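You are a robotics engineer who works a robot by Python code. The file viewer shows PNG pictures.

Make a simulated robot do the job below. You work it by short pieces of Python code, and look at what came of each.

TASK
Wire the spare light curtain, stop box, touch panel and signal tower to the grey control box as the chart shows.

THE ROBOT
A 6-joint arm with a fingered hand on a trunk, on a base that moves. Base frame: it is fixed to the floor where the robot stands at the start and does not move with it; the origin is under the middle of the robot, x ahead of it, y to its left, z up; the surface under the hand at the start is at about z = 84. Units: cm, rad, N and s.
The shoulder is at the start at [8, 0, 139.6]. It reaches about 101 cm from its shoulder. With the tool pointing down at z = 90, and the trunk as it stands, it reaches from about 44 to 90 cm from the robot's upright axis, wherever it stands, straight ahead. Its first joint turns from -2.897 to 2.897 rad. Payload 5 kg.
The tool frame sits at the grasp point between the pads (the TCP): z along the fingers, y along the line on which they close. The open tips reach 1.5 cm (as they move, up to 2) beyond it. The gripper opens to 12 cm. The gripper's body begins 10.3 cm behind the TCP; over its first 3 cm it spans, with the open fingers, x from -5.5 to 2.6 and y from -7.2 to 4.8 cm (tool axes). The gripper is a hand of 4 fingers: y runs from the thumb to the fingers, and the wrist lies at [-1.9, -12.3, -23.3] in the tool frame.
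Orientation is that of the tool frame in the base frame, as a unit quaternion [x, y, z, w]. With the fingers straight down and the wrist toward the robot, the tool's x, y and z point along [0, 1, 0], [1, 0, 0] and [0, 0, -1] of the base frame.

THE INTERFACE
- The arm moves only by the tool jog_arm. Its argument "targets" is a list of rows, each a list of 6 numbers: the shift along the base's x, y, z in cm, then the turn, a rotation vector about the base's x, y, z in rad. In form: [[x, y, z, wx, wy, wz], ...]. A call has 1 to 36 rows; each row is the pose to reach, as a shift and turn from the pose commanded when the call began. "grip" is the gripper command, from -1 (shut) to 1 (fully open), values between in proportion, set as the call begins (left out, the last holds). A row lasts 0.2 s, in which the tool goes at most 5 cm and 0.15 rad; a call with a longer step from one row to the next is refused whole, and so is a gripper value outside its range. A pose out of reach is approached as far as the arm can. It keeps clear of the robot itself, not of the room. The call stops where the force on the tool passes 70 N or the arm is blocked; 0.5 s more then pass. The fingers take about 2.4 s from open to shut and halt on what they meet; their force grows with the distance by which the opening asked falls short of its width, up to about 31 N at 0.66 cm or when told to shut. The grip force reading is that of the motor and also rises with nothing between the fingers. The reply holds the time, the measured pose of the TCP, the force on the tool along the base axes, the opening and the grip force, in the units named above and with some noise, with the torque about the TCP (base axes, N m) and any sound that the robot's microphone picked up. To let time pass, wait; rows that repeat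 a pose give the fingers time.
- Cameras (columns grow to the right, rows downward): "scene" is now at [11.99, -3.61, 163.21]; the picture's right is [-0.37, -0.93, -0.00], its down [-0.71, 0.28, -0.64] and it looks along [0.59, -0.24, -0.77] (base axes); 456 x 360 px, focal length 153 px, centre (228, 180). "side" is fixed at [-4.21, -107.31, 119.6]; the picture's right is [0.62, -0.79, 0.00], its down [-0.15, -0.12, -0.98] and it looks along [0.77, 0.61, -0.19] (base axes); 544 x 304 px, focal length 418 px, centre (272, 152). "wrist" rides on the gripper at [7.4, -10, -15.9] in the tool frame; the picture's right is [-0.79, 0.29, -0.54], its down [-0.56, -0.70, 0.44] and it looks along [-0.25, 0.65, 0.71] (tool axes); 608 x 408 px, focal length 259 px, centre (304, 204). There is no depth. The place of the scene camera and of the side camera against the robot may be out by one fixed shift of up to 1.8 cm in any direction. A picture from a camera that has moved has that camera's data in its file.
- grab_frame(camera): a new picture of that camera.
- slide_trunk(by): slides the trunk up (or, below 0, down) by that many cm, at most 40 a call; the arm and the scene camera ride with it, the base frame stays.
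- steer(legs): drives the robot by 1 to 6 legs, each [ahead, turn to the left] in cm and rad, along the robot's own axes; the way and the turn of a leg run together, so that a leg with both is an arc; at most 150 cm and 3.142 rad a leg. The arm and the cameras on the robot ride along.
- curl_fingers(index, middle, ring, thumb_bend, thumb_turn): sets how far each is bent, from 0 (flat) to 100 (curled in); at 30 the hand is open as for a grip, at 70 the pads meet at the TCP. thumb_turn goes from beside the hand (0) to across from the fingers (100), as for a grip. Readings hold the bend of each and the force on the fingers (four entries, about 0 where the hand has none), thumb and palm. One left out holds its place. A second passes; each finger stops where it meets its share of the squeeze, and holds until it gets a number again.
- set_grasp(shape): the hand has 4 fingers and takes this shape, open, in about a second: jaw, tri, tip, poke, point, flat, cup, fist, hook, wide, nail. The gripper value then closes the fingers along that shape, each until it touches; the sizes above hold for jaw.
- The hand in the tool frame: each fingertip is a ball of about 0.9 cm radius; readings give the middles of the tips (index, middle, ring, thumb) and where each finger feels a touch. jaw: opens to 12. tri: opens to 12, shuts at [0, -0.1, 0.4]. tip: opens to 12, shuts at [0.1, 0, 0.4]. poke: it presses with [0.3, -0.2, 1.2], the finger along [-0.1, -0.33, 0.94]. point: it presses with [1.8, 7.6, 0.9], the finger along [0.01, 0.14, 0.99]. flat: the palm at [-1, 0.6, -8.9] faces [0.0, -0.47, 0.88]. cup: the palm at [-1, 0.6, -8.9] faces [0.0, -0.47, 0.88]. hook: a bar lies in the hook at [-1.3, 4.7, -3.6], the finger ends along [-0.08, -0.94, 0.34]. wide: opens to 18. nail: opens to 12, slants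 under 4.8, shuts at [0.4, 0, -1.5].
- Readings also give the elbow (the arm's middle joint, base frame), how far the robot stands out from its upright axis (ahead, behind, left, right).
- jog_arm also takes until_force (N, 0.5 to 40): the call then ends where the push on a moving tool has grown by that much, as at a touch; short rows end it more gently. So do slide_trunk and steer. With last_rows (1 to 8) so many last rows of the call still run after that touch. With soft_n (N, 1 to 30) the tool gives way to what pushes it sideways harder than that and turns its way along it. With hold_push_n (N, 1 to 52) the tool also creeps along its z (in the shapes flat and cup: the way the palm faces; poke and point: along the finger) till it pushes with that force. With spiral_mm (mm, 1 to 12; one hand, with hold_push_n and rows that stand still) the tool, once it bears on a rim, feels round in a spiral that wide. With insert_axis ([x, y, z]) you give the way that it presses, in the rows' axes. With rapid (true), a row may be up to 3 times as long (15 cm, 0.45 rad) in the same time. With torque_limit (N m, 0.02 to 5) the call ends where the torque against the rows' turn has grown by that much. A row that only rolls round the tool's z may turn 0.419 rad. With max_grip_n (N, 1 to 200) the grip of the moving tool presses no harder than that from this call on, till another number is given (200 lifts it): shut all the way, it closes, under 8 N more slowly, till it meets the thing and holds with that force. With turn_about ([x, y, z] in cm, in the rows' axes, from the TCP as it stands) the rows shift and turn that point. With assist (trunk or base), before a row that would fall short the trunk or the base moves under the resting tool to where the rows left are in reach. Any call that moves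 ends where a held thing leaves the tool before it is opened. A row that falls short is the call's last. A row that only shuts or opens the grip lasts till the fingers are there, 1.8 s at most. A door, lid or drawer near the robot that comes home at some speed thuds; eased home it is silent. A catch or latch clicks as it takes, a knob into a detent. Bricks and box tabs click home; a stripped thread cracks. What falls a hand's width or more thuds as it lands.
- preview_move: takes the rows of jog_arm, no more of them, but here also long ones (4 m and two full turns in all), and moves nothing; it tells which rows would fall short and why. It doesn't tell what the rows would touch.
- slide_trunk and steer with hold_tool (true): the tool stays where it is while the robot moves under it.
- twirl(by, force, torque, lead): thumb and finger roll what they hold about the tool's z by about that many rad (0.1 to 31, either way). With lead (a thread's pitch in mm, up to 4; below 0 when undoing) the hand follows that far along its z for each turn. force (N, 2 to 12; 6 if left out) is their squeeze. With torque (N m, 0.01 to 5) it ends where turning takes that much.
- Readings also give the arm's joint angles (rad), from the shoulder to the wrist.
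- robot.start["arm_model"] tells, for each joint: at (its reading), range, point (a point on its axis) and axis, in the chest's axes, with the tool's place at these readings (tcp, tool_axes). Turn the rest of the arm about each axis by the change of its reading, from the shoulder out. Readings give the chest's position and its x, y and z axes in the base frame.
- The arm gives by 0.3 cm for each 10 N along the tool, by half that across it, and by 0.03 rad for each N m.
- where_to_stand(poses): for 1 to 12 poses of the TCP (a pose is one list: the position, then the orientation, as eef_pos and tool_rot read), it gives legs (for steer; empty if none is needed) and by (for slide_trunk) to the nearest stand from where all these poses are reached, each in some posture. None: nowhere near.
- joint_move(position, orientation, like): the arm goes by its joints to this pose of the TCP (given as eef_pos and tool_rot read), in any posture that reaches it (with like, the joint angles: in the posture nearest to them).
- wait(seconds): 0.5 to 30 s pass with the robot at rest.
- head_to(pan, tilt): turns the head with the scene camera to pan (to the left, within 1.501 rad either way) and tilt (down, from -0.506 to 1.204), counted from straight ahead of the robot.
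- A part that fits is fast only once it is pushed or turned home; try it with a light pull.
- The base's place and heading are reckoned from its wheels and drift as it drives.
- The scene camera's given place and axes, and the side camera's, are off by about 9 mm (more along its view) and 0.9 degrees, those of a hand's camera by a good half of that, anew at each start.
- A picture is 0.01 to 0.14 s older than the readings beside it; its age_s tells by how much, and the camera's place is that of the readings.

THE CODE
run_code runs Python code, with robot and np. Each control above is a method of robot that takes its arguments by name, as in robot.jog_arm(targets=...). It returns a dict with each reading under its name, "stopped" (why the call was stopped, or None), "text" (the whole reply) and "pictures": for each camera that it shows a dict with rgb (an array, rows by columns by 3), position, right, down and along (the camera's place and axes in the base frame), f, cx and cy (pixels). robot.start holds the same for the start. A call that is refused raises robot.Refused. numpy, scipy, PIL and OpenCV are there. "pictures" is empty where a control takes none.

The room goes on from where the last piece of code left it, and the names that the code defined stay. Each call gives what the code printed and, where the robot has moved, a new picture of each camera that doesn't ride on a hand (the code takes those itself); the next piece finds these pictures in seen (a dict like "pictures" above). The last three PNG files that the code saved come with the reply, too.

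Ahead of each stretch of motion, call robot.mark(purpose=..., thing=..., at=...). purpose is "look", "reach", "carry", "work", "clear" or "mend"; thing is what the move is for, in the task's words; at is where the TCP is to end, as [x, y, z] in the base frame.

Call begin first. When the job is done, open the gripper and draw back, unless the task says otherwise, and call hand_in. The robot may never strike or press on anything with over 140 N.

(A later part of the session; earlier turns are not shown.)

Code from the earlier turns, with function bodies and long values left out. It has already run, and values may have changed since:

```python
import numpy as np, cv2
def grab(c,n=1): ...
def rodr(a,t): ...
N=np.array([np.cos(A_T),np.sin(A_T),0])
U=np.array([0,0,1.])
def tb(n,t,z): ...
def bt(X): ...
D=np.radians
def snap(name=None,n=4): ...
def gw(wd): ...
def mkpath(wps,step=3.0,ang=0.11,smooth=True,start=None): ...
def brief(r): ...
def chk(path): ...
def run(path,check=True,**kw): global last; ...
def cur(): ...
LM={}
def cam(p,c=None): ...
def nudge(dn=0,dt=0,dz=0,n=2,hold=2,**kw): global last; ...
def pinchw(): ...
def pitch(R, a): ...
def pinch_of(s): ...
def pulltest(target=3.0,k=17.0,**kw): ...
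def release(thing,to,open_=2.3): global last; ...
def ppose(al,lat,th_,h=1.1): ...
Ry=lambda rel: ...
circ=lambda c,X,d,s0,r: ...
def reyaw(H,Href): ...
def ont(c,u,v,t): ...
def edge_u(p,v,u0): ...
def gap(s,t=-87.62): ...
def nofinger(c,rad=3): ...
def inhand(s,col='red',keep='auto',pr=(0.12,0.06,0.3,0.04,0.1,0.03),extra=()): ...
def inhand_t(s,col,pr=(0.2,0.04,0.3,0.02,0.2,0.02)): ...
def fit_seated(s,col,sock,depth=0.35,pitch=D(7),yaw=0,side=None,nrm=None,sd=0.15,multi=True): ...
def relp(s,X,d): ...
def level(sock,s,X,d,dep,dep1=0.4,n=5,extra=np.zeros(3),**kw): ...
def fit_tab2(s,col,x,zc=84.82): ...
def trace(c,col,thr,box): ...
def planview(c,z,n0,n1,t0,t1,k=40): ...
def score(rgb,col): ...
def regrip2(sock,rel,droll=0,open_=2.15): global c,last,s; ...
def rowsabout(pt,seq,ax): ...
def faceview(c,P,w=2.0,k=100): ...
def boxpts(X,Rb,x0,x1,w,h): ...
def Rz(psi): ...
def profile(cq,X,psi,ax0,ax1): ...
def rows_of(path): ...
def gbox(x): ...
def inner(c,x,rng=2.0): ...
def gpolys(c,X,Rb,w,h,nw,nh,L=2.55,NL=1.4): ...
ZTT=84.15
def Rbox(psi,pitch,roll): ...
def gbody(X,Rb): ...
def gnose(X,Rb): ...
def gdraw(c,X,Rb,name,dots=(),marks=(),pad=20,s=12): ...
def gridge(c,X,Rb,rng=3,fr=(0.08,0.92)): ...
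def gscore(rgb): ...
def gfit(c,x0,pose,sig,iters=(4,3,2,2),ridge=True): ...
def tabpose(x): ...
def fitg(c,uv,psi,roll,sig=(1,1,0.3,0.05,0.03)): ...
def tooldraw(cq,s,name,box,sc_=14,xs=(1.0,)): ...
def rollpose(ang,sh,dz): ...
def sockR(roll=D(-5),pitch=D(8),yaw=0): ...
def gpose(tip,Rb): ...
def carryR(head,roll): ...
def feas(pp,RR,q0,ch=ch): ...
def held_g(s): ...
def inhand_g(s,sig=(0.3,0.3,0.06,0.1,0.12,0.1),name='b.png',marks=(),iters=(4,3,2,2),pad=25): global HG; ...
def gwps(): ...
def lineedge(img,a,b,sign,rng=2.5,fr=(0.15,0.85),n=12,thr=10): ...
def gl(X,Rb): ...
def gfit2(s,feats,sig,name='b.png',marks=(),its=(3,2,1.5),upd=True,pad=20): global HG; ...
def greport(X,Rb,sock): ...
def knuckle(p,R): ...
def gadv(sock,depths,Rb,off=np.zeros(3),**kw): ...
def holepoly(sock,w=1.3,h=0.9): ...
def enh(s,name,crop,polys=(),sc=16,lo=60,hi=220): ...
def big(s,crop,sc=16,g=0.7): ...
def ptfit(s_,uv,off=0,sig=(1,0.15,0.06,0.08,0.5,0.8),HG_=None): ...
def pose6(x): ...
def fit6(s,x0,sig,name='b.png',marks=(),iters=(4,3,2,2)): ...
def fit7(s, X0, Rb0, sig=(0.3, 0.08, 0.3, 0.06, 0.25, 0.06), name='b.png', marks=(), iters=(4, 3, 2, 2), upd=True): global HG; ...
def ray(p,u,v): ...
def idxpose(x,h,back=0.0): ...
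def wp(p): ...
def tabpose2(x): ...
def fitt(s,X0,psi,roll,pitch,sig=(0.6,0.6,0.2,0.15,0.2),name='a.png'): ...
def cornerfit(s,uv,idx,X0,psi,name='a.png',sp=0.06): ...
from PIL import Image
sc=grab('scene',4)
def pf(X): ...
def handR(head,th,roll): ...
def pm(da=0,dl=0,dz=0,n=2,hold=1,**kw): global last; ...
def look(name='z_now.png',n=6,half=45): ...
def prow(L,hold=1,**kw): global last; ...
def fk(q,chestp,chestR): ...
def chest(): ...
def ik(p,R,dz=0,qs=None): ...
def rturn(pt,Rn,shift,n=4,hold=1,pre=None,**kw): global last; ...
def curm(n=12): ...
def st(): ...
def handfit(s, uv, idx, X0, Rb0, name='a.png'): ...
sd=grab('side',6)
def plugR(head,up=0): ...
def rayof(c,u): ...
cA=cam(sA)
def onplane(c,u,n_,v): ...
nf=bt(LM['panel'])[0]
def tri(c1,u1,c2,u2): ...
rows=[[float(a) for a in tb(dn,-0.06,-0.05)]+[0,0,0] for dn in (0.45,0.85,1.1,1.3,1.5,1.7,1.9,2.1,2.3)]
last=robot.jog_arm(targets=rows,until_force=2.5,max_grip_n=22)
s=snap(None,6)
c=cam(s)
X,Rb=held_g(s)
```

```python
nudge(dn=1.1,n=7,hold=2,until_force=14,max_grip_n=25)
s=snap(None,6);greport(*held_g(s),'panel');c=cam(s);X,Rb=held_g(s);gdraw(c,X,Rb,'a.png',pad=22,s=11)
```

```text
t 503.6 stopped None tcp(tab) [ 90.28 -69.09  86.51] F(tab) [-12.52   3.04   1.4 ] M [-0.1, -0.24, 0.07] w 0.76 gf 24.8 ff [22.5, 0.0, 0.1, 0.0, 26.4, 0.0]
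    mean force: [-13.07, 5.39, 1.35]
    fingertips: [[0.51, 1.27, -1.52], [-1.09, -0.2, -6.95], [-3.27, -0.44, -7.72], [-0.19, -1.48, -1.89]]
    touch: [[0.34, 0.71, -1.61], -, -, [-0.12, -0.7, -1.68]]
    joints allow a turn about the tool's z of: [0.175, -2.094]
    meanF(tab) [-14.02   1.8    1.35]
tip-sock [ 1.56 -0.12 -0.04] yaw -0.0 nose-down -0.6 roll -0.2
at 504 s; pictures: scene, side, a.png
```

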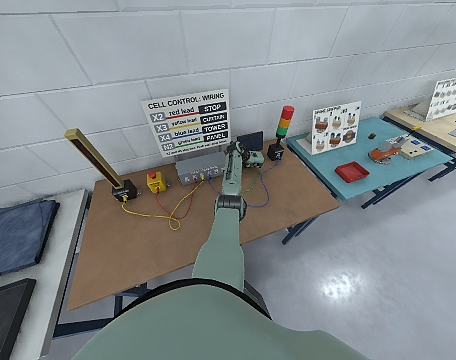

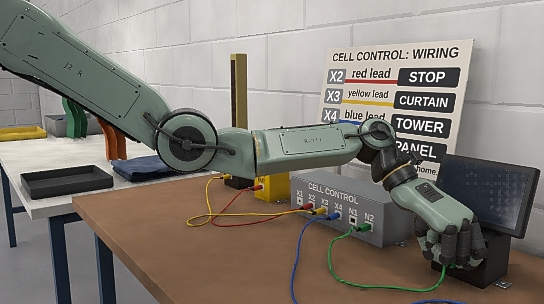

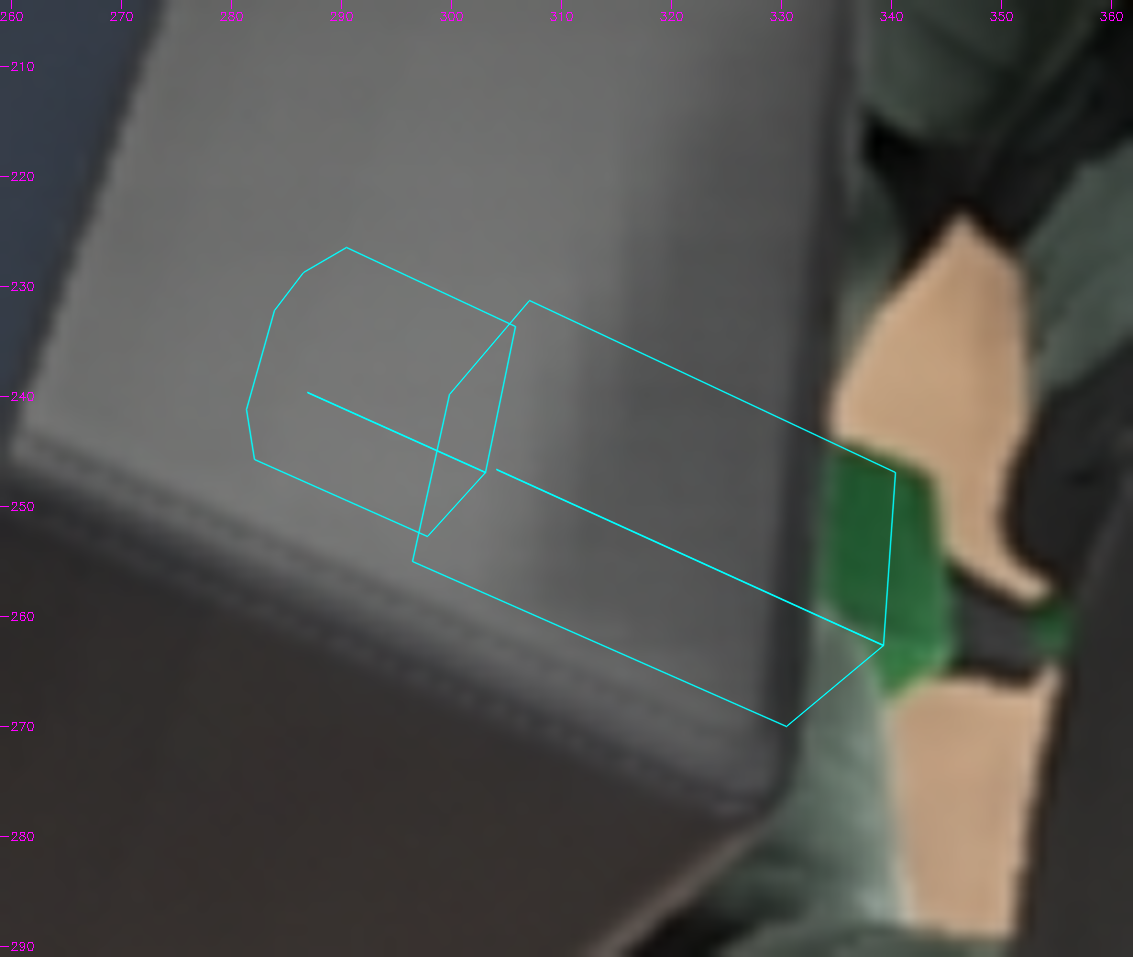

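```python
nudge(dn=0.5,dt=0.04,dz=0.03,n=4,hold=2,until_force=6,max_grip_n=28)
s=snap(None,6);greport(*held_g(s),'panel');c=cam(s);X,Rb=held_g(s);gdraw(c,X,Rb,'a.png',pad=22,s=11)
```

```text
t 505.0 stopped None tcp(tab) [ 90.77 -69.13  86.4 ] F(tab) [-16.49   0.83   1.7 ] M [-0.09, -0.27, -0.02] w 0.84 gf 28.1 ff [23.9, 0.0, 0.0, 0.0, 27.1, 0.0]
    mean force: [-15.4, 4.68, 1.68]
    fingertips: [[0.51, 1.27, -1.52], [-1.09, -0.2, -6.95], [-3.27, -0.44, -7.72], [-0.31, -1.32, -1.75]]
    touch: [[0.46, 0.76, -1.52], -, -, [-0.18, -0.68, -1.62]]
    joints allow a turn about the tool's z of: [0.175, -2.094]
    heard: snap
    meanF(tab) [-16.09   0.51   1.68]
tip-sock [ 1.9  -0.12 -0.04] yaw -0.2 nose-down -0.5 roll -0.1
at 505 s; pictures: scene, side, a.png
```

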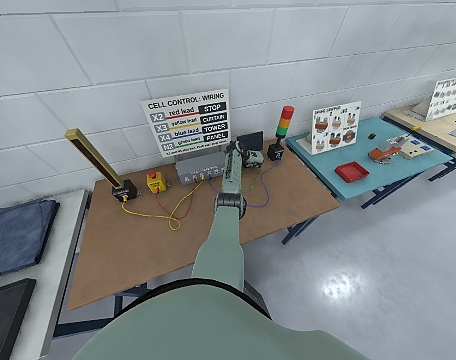

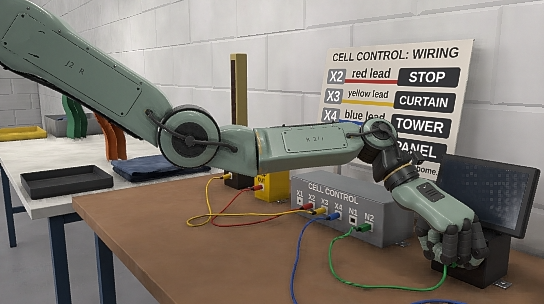

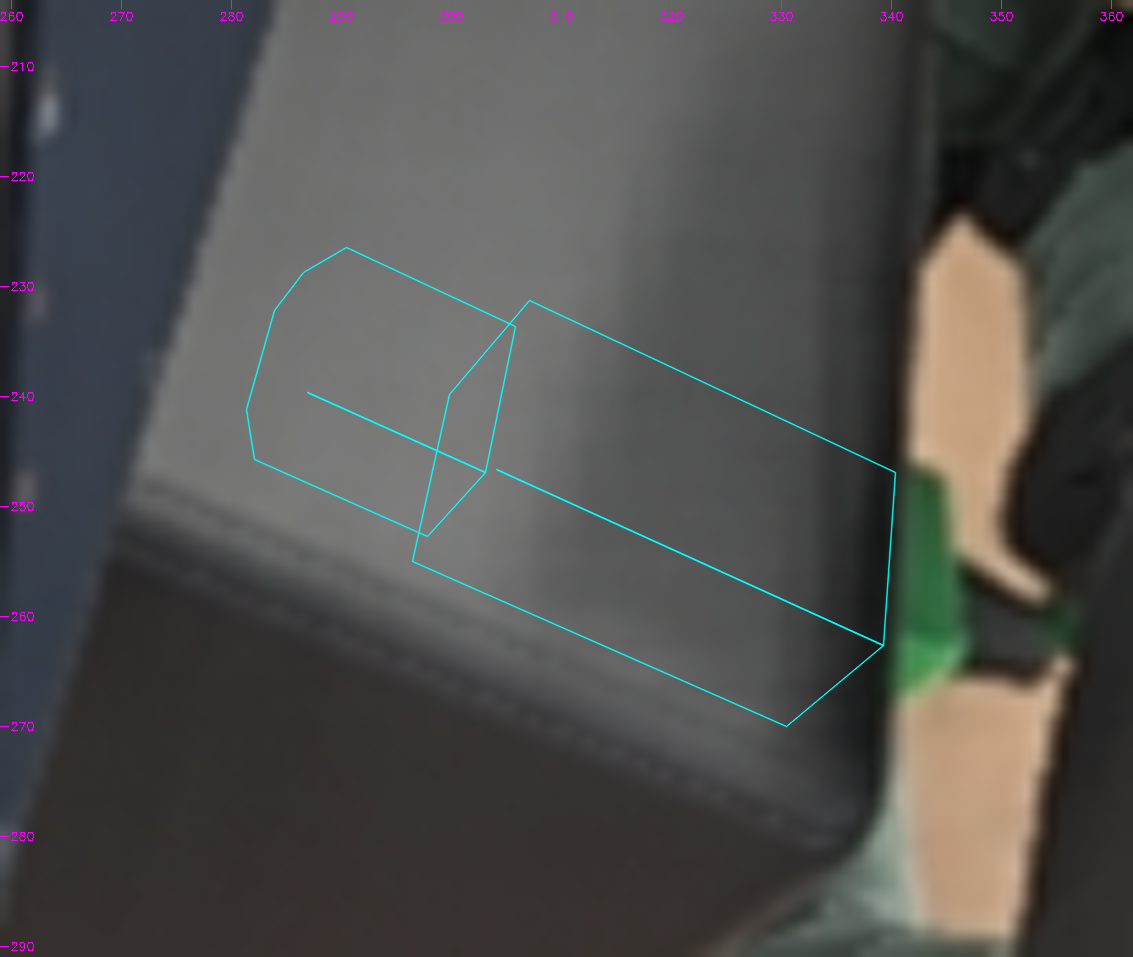

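```python
f=pulltest(3.8,k=17)
s=snap(None,6);greport(*held_g(s),'panel');c=cam(s);X,Rb=held_g(s);gdraw(c,X,Rb,'a.png',pad=22,s=11)
```

```text
t 506.5 stopped None tcp(tab) [ 90.36 -69.09  86.53] F(tab) [6.78 0.59 0.1 ] M [0.01, 0.1, 0.03] w 0.85 gf 28.1 ff [27.3, 0.1, 0.1, 0.0, 27.4, 0.0]
    mean force: [5.63, -1.46, -1.24]
    fingertips: [[0.51, 1.27, -1.52], [-1.09, -0.2, -6.95], [-3.27, -0.44, -7.72], [-0.02, -1.42, -1.78]]
    touch: [[0.4, 0.72, -1.59], -, -, [0.07, -0.7, -1.7]]
    joints allow a turn about the tool's z of: [0.349, -2.094]
    meanF(tab) [ 5.82  0.06 -1.24]
pull 5.8 N, tcp moved -0.42
tip-sock [1.6  0.07 0.1 ] yaw 0.3 nose-down -0.2 roll -0.2
at 507 s; pictures: scene, side, a.png
```

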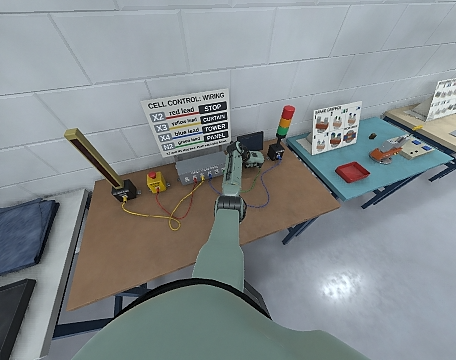

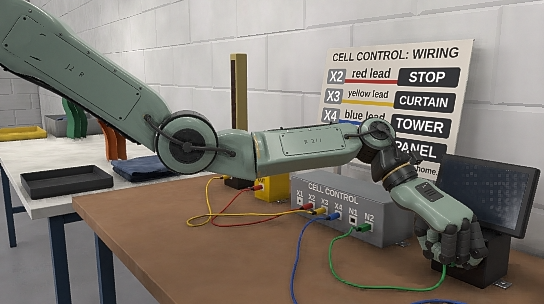

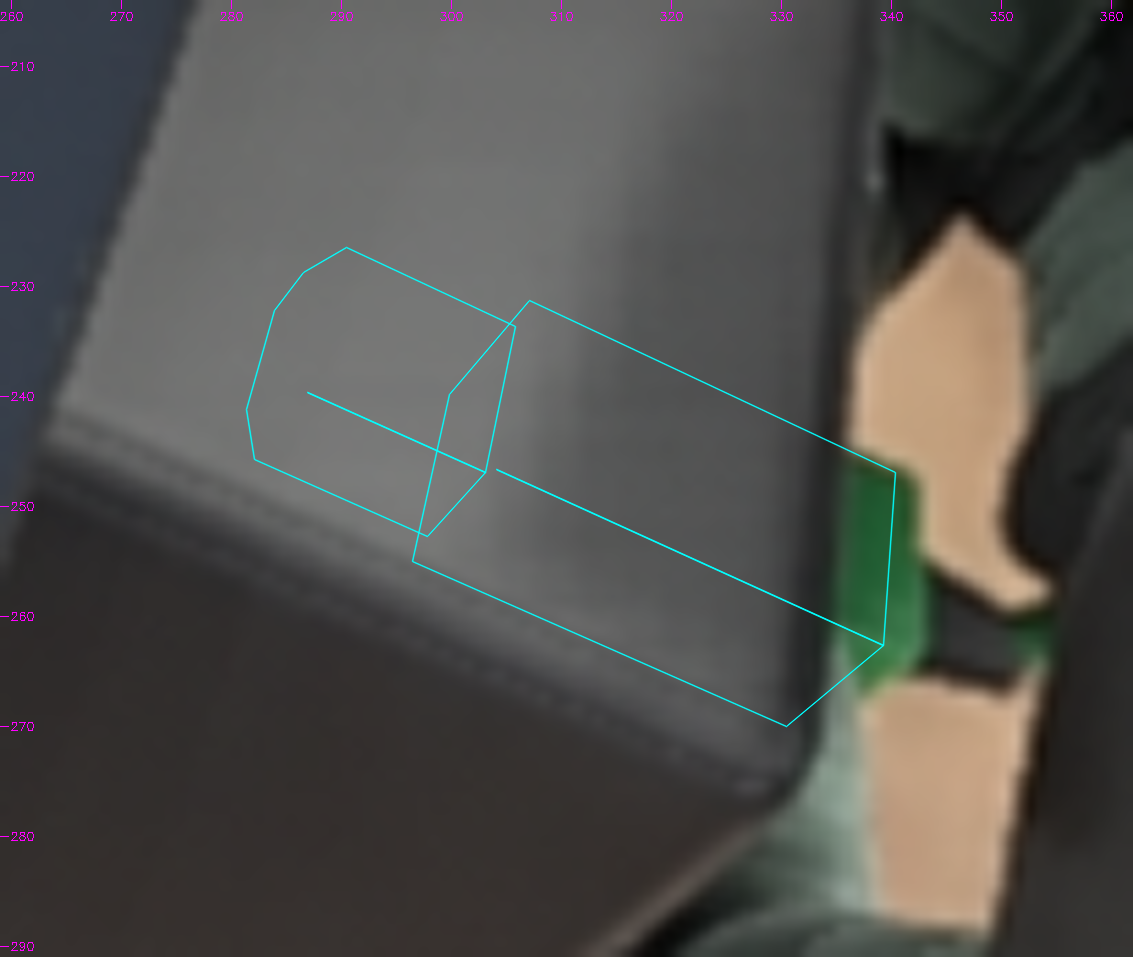

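```python
p,R=cur()
Rf=rodr(U,D(22))@R
pfin=tb(68,-56,0)+U*101
robot.mark(purpose="clear",thing="green lead's plug in the PANEL socket",at=[float(a) for a in pfin])
v=[*map(float,tb(0.08,0,0)),0,0,0]
last=robot.jog_arm(targets=[v]*4,grip=gw(2.4));brief(last)
p,R=cur()
W=[(p+tb(-0.9,0,2.2),R),(p+tb(-6,0.8,6),R)]
run(mkpath(W,step=1.6,ang=0.1))
s=snap('w_now.png',6)
```

```text
t 508.9 stopped None tcp(tab) [ 90.3  -69.18  86.57] F(tab) [0.45 0.64 0.5 ] M [0.0, -0.02, -0.01] w 2.52 gf 0.1 ff [0.1, 0.0, 0.1, 0.0, 0.1, 0.0]
    mean force: [-0.38, 0.24, 0.38]
    fingertips: [[0.37, 2.22, -1.41], [-1.12, -0.48, -5.61], [-3.35, -0.78, -6.67], [0.31, -2.28, -1.63]]
    joints allow a turn about the tool's z of: [0.349, -2.094]
t 510.7 stopped None tcp(tab) [ 84.06 -68.36  92.56] F(tab) [ 0.01 -0.41 -0.3 ] M [0.03, 0.04, 0.03] w 2.52 gf 0.0 ff [0.0, 0.1, 0.1, 0.0, 0.0, 0.1]
    fingertips: [[0.37, 2.22, -1.41], [-1.12, -0.48, -5.61], [-3.35, -0.78, -6.67], [0.31, -2.28, -1.63]]
    joints allow a turn about the tool's z of: [1.047, -2.793]
at 511 s; pictures: scene, side, w_now.png
```

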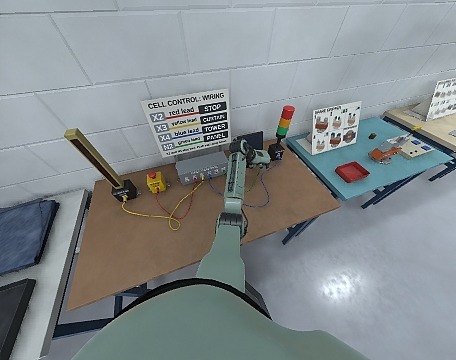

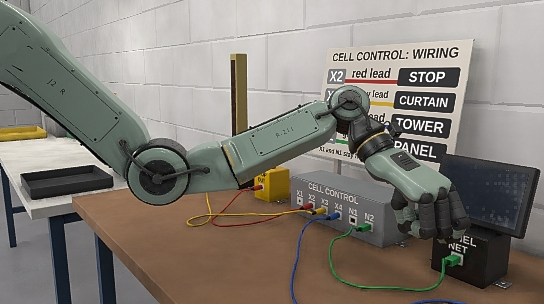

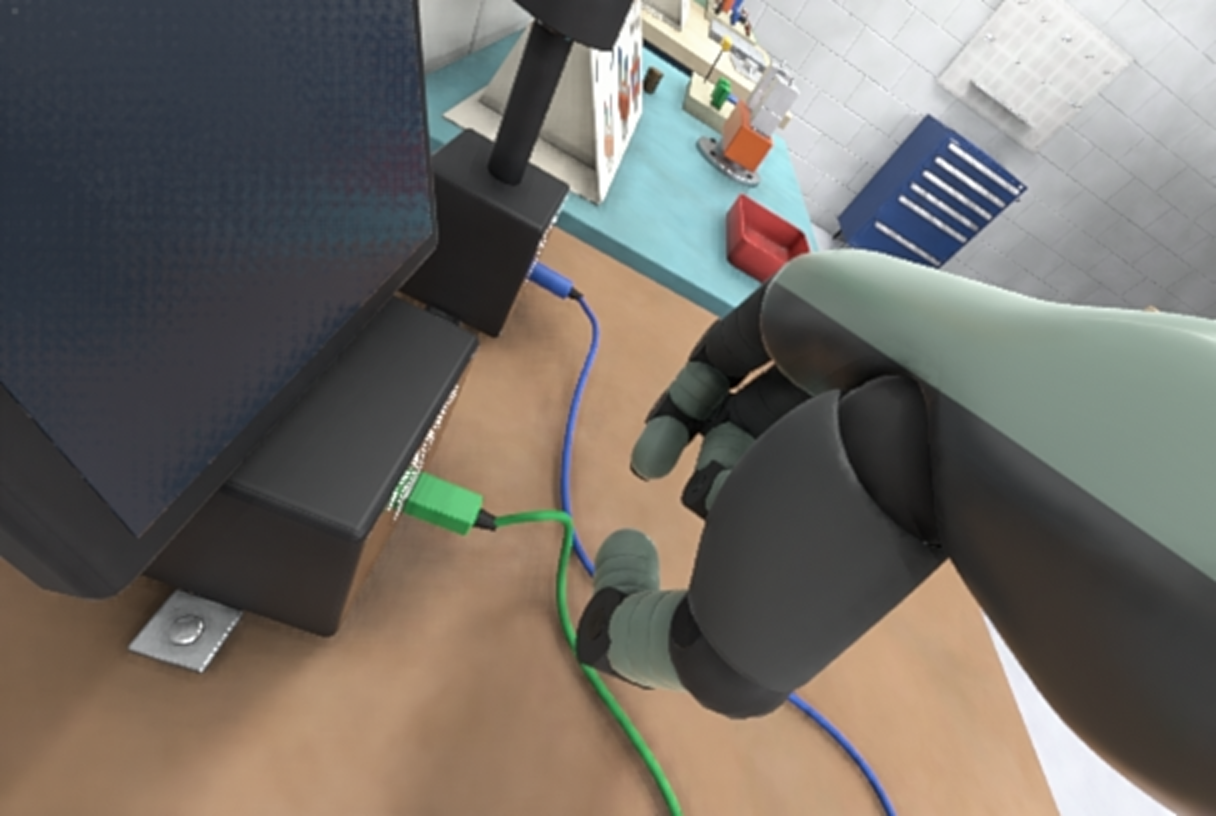

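```python
p,R=cur()
Rf=rodr(U,D(58))@R
pfin=tb(62,-42,0)+U*103
W=[(p+tb(-9,5,5),rodr(U,D(14))@R),(pfin,Rf)]
path=mkpath(W,step=3.0,ang=0.11);print(len(path),chk(path))
robot.mark(purpose="clear",thing="the wired devices",at=[float(a) for a in pfin])
run(path,grip=1)
s=snap('w_now.png',8)
sd=grab('side',8);Image.fromarray(big(sd,(180,120,544,304),4,g=0.9)).save('side_z.png')
sc=grab('scene',8);Image.fromarray(big(sc,(80,85,310,245),6,g=0.9)).save('sc_now.png')
```

```text
15 would fall short: row 13, 14, 15 (row 13: joint 3 at its end (1 is at the shoulder); short by 0.6 cm and 0.017 rad; the last pose is in reach with the trunk moved by 10.0 cm; with assist the robot looks for a place from which the rows are in reach)
PREVIEW would fall short: row 13, 14, 15 (row 13: joint 3 at its end (1 is at the shoulder); short by 0.6 cm and 0.017 rad; the last pose is in reach with the trunk moved by 10.0 cm; with assist the robot looks for a place from which the rows are in reach)
Traceback (most recent call last):
  File "code271", line 7, in <module>
    run(path,grip=1)
    ~~~^^^^^^^^^^^^^
  File "code12", line 40, in run
    if 'every row' not in t: print('PREVIEW',t);raise RuntimeError('preview')
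                                                ^^^^^^^^^^^^^^^^^^^^^^^^^^^^^
RuntimeError: preview
at 511 s; pictures: scene, side
```

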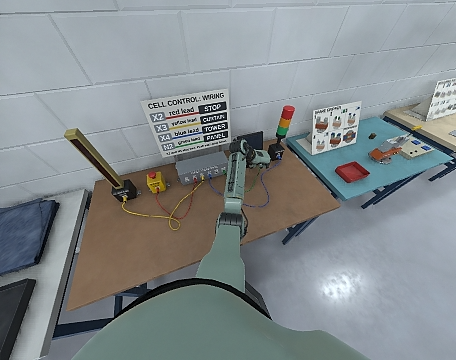

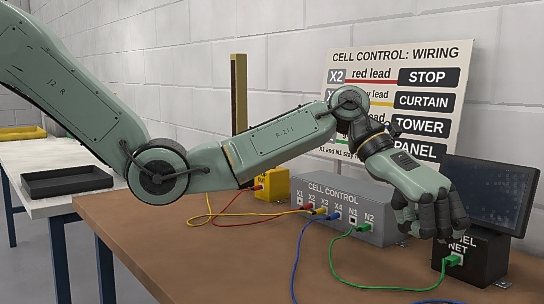

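```python
p,R=cur()
Rf=rodr(U,D(55))@R
pfin=tb(67,-46,0)+U*101
W=[(p+tb(-8,5,4.5),rodr(U,D(14))@R),(pfin,Rf)]
path=mkpath(W,step=3.0,ang=0.11);print(len(path),chk(path))
robot.mark(purpose="clear",thing="the wired devices",at=[float(a) for a in pfin])
run(path,grip=1)
s=snap('w_now.png',8)
sd=grab('side',8);Image.fromarray(big(sd,(180,120,544,304),4,g=0.9)).save('side_z.png')
sc=grab('scene',8);Image.fromarray(big(sc,(80,85,310,245),6,g=0.9)).save('sc_now.png')
```

```text
13 every row is in reach
t 513.8 stopped None tcp(tab) [ 67.01 -45.88 100.94] F(tab) [-0.36 -0.2   0.4 ] M [-0.01, 0.01, 0.02] w 11.49 gf 0.1 ff [0.1, 0.0, 0.1, 0.0, 0.0, 0.1]
    fingertips: [[0.06, 6.73, 0.35], [-1.09, -0.43, -5.48], [-3.35, -0.78, -6.67], [0.0, -6.85, 0.14]]
    joints allow a turn about the tool's z of: [0.524, -1.222]
at 514 s; pictures: scene, side, w_now.png, side_z.png, sc_now.png
```

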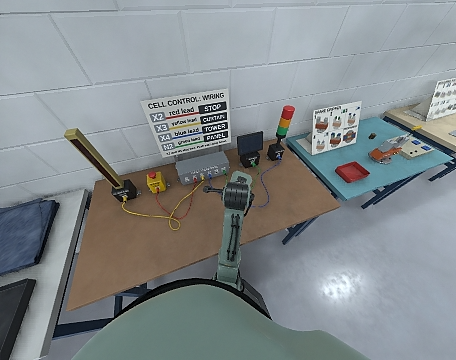

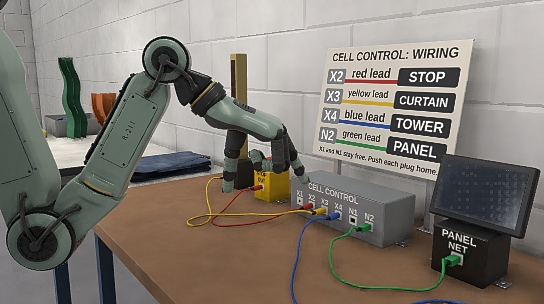

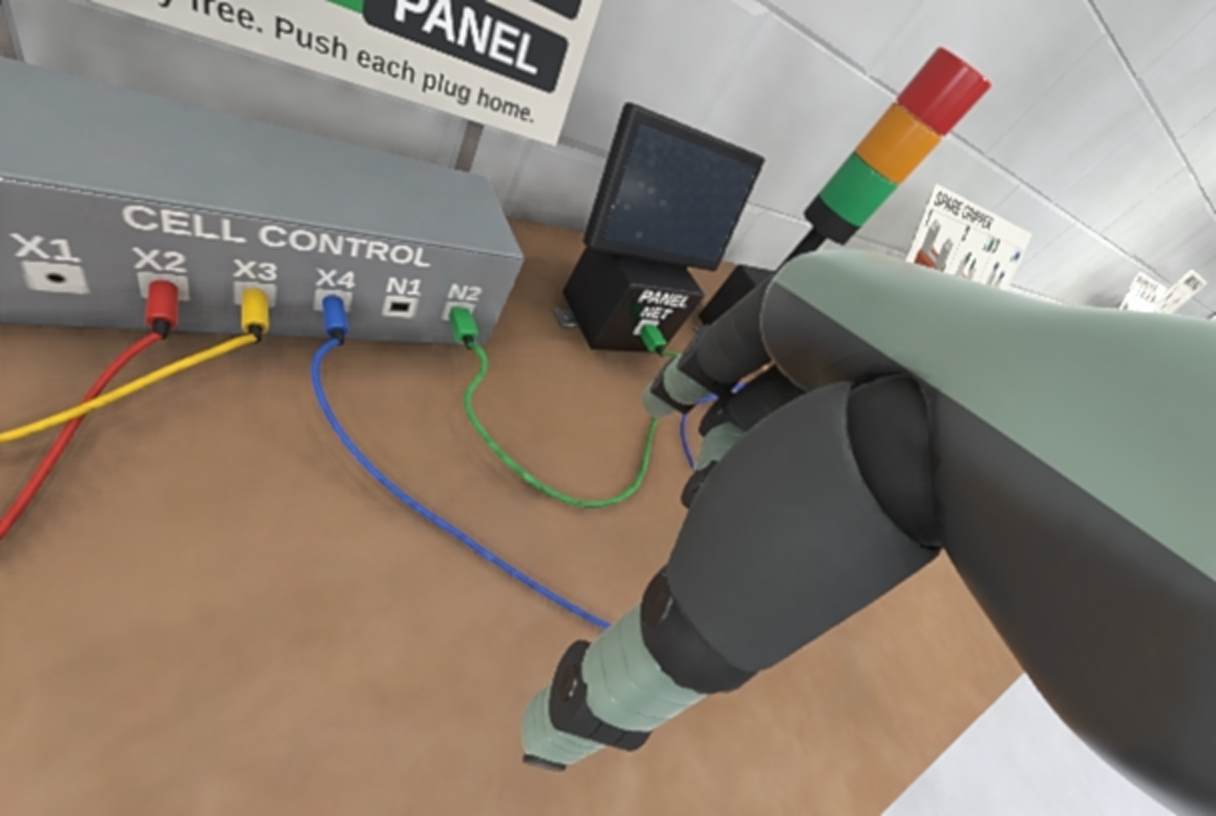

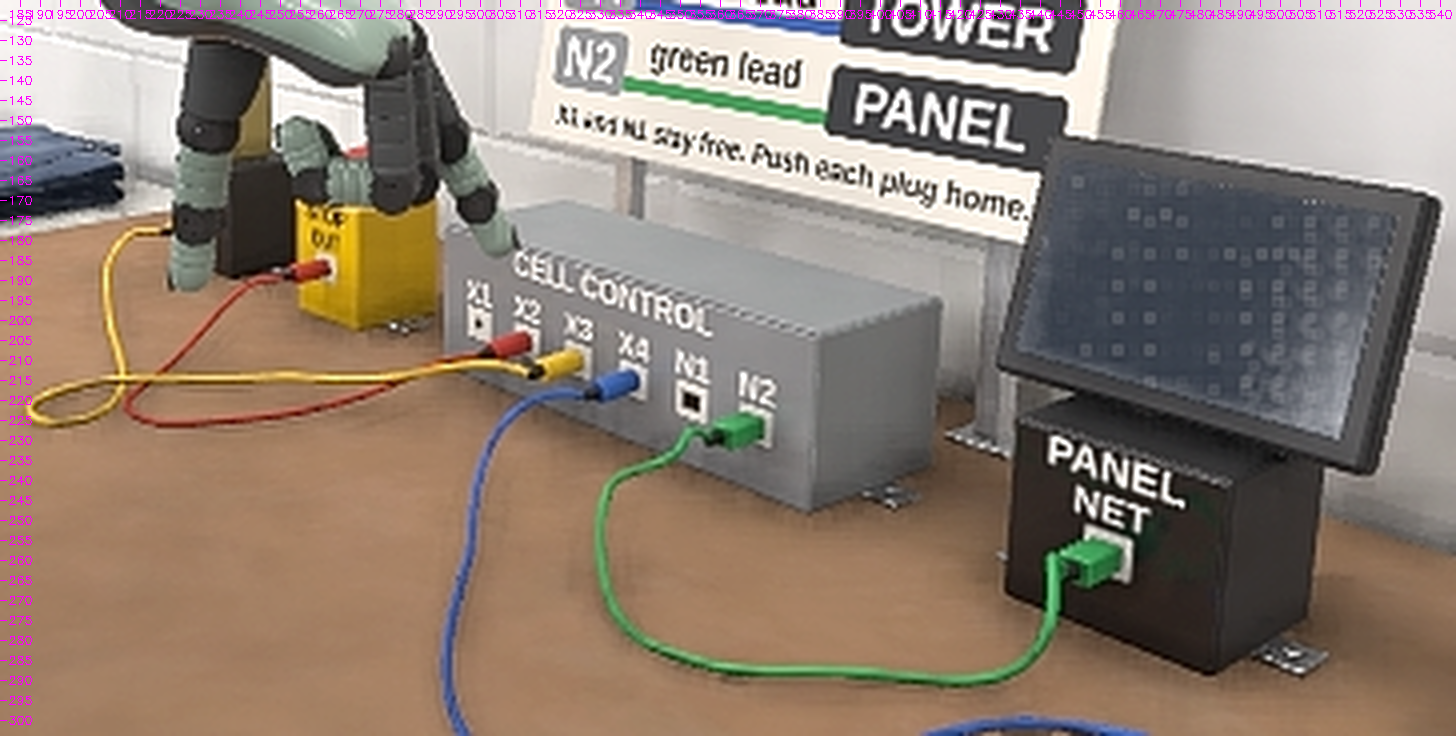

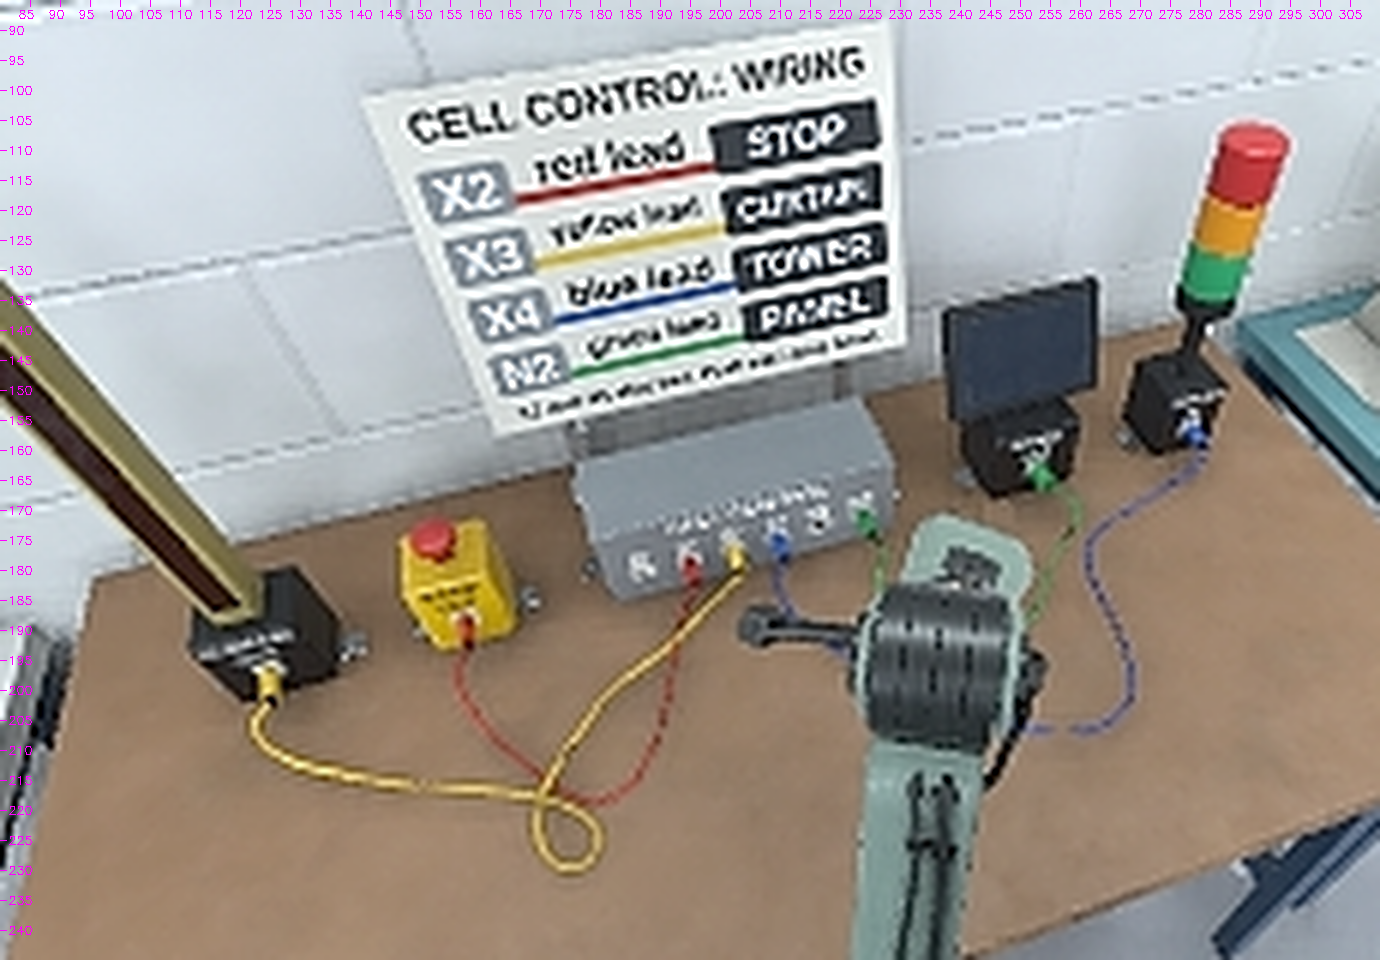

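```python
Image.fromarray(big(s,(5,105,350,195),4,g=0.9)).save('a.png')
Image.fromarray(big(sd,(245,175,385,240),10,g=0.9)).save('b.png')
print(last['gripper_width'],last['finger forces'],last['force'])
```

```text
11.49 [0.1, 0.0, 0.1, 0.0, 0.0, 0.1] [-0.4, -0.1, 0.4]
at 514 s; pictures: a.png, b.png
```

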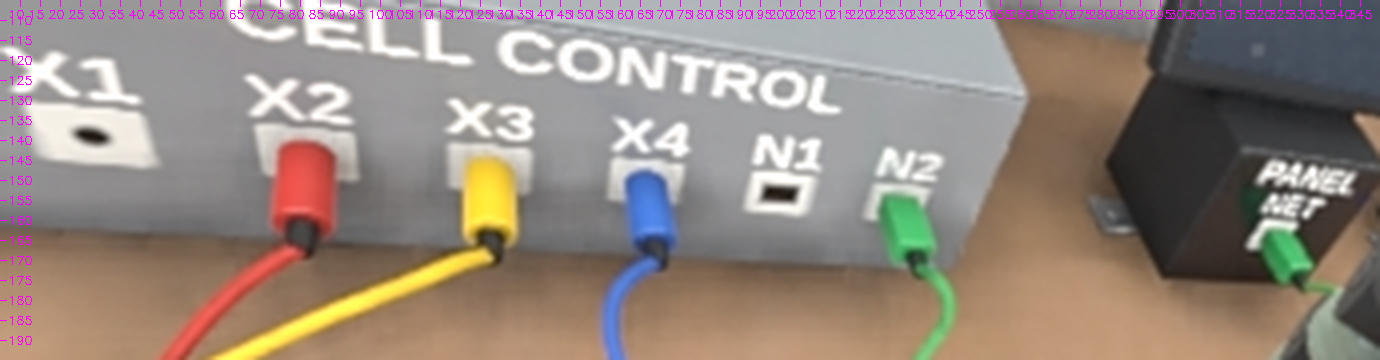

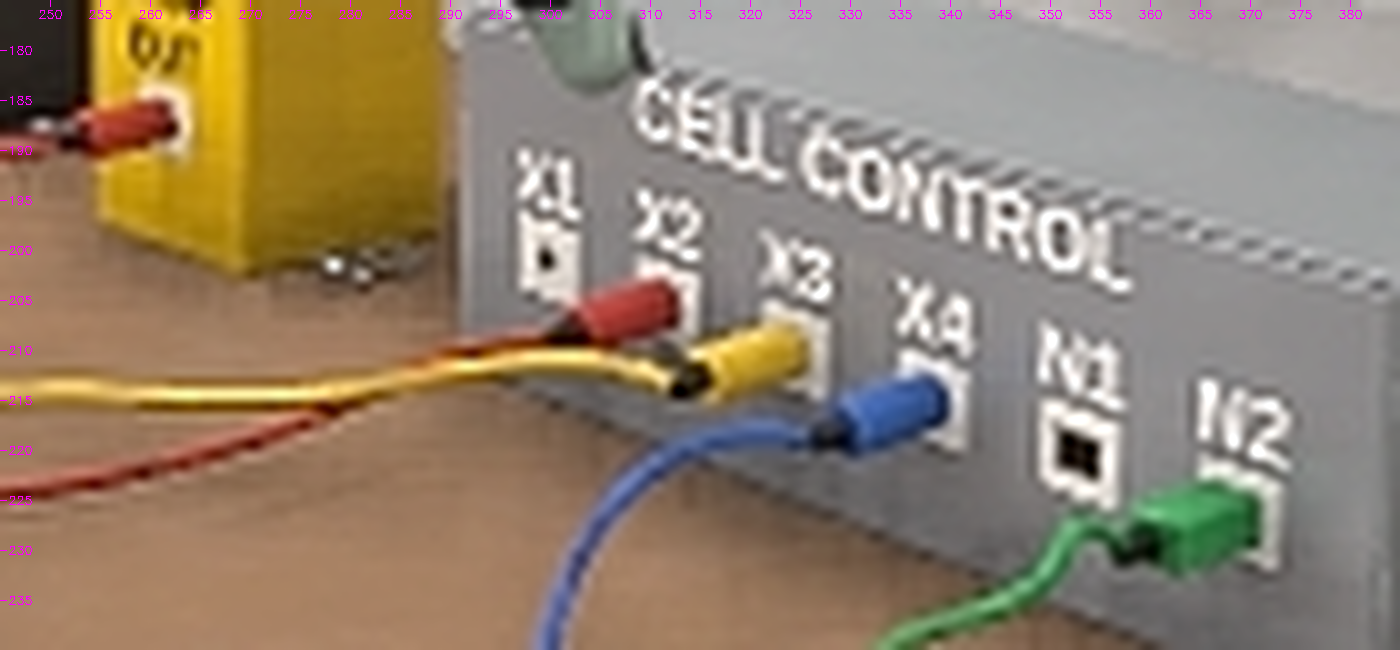

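Request:
hand_in()

```text
Handed in.
```

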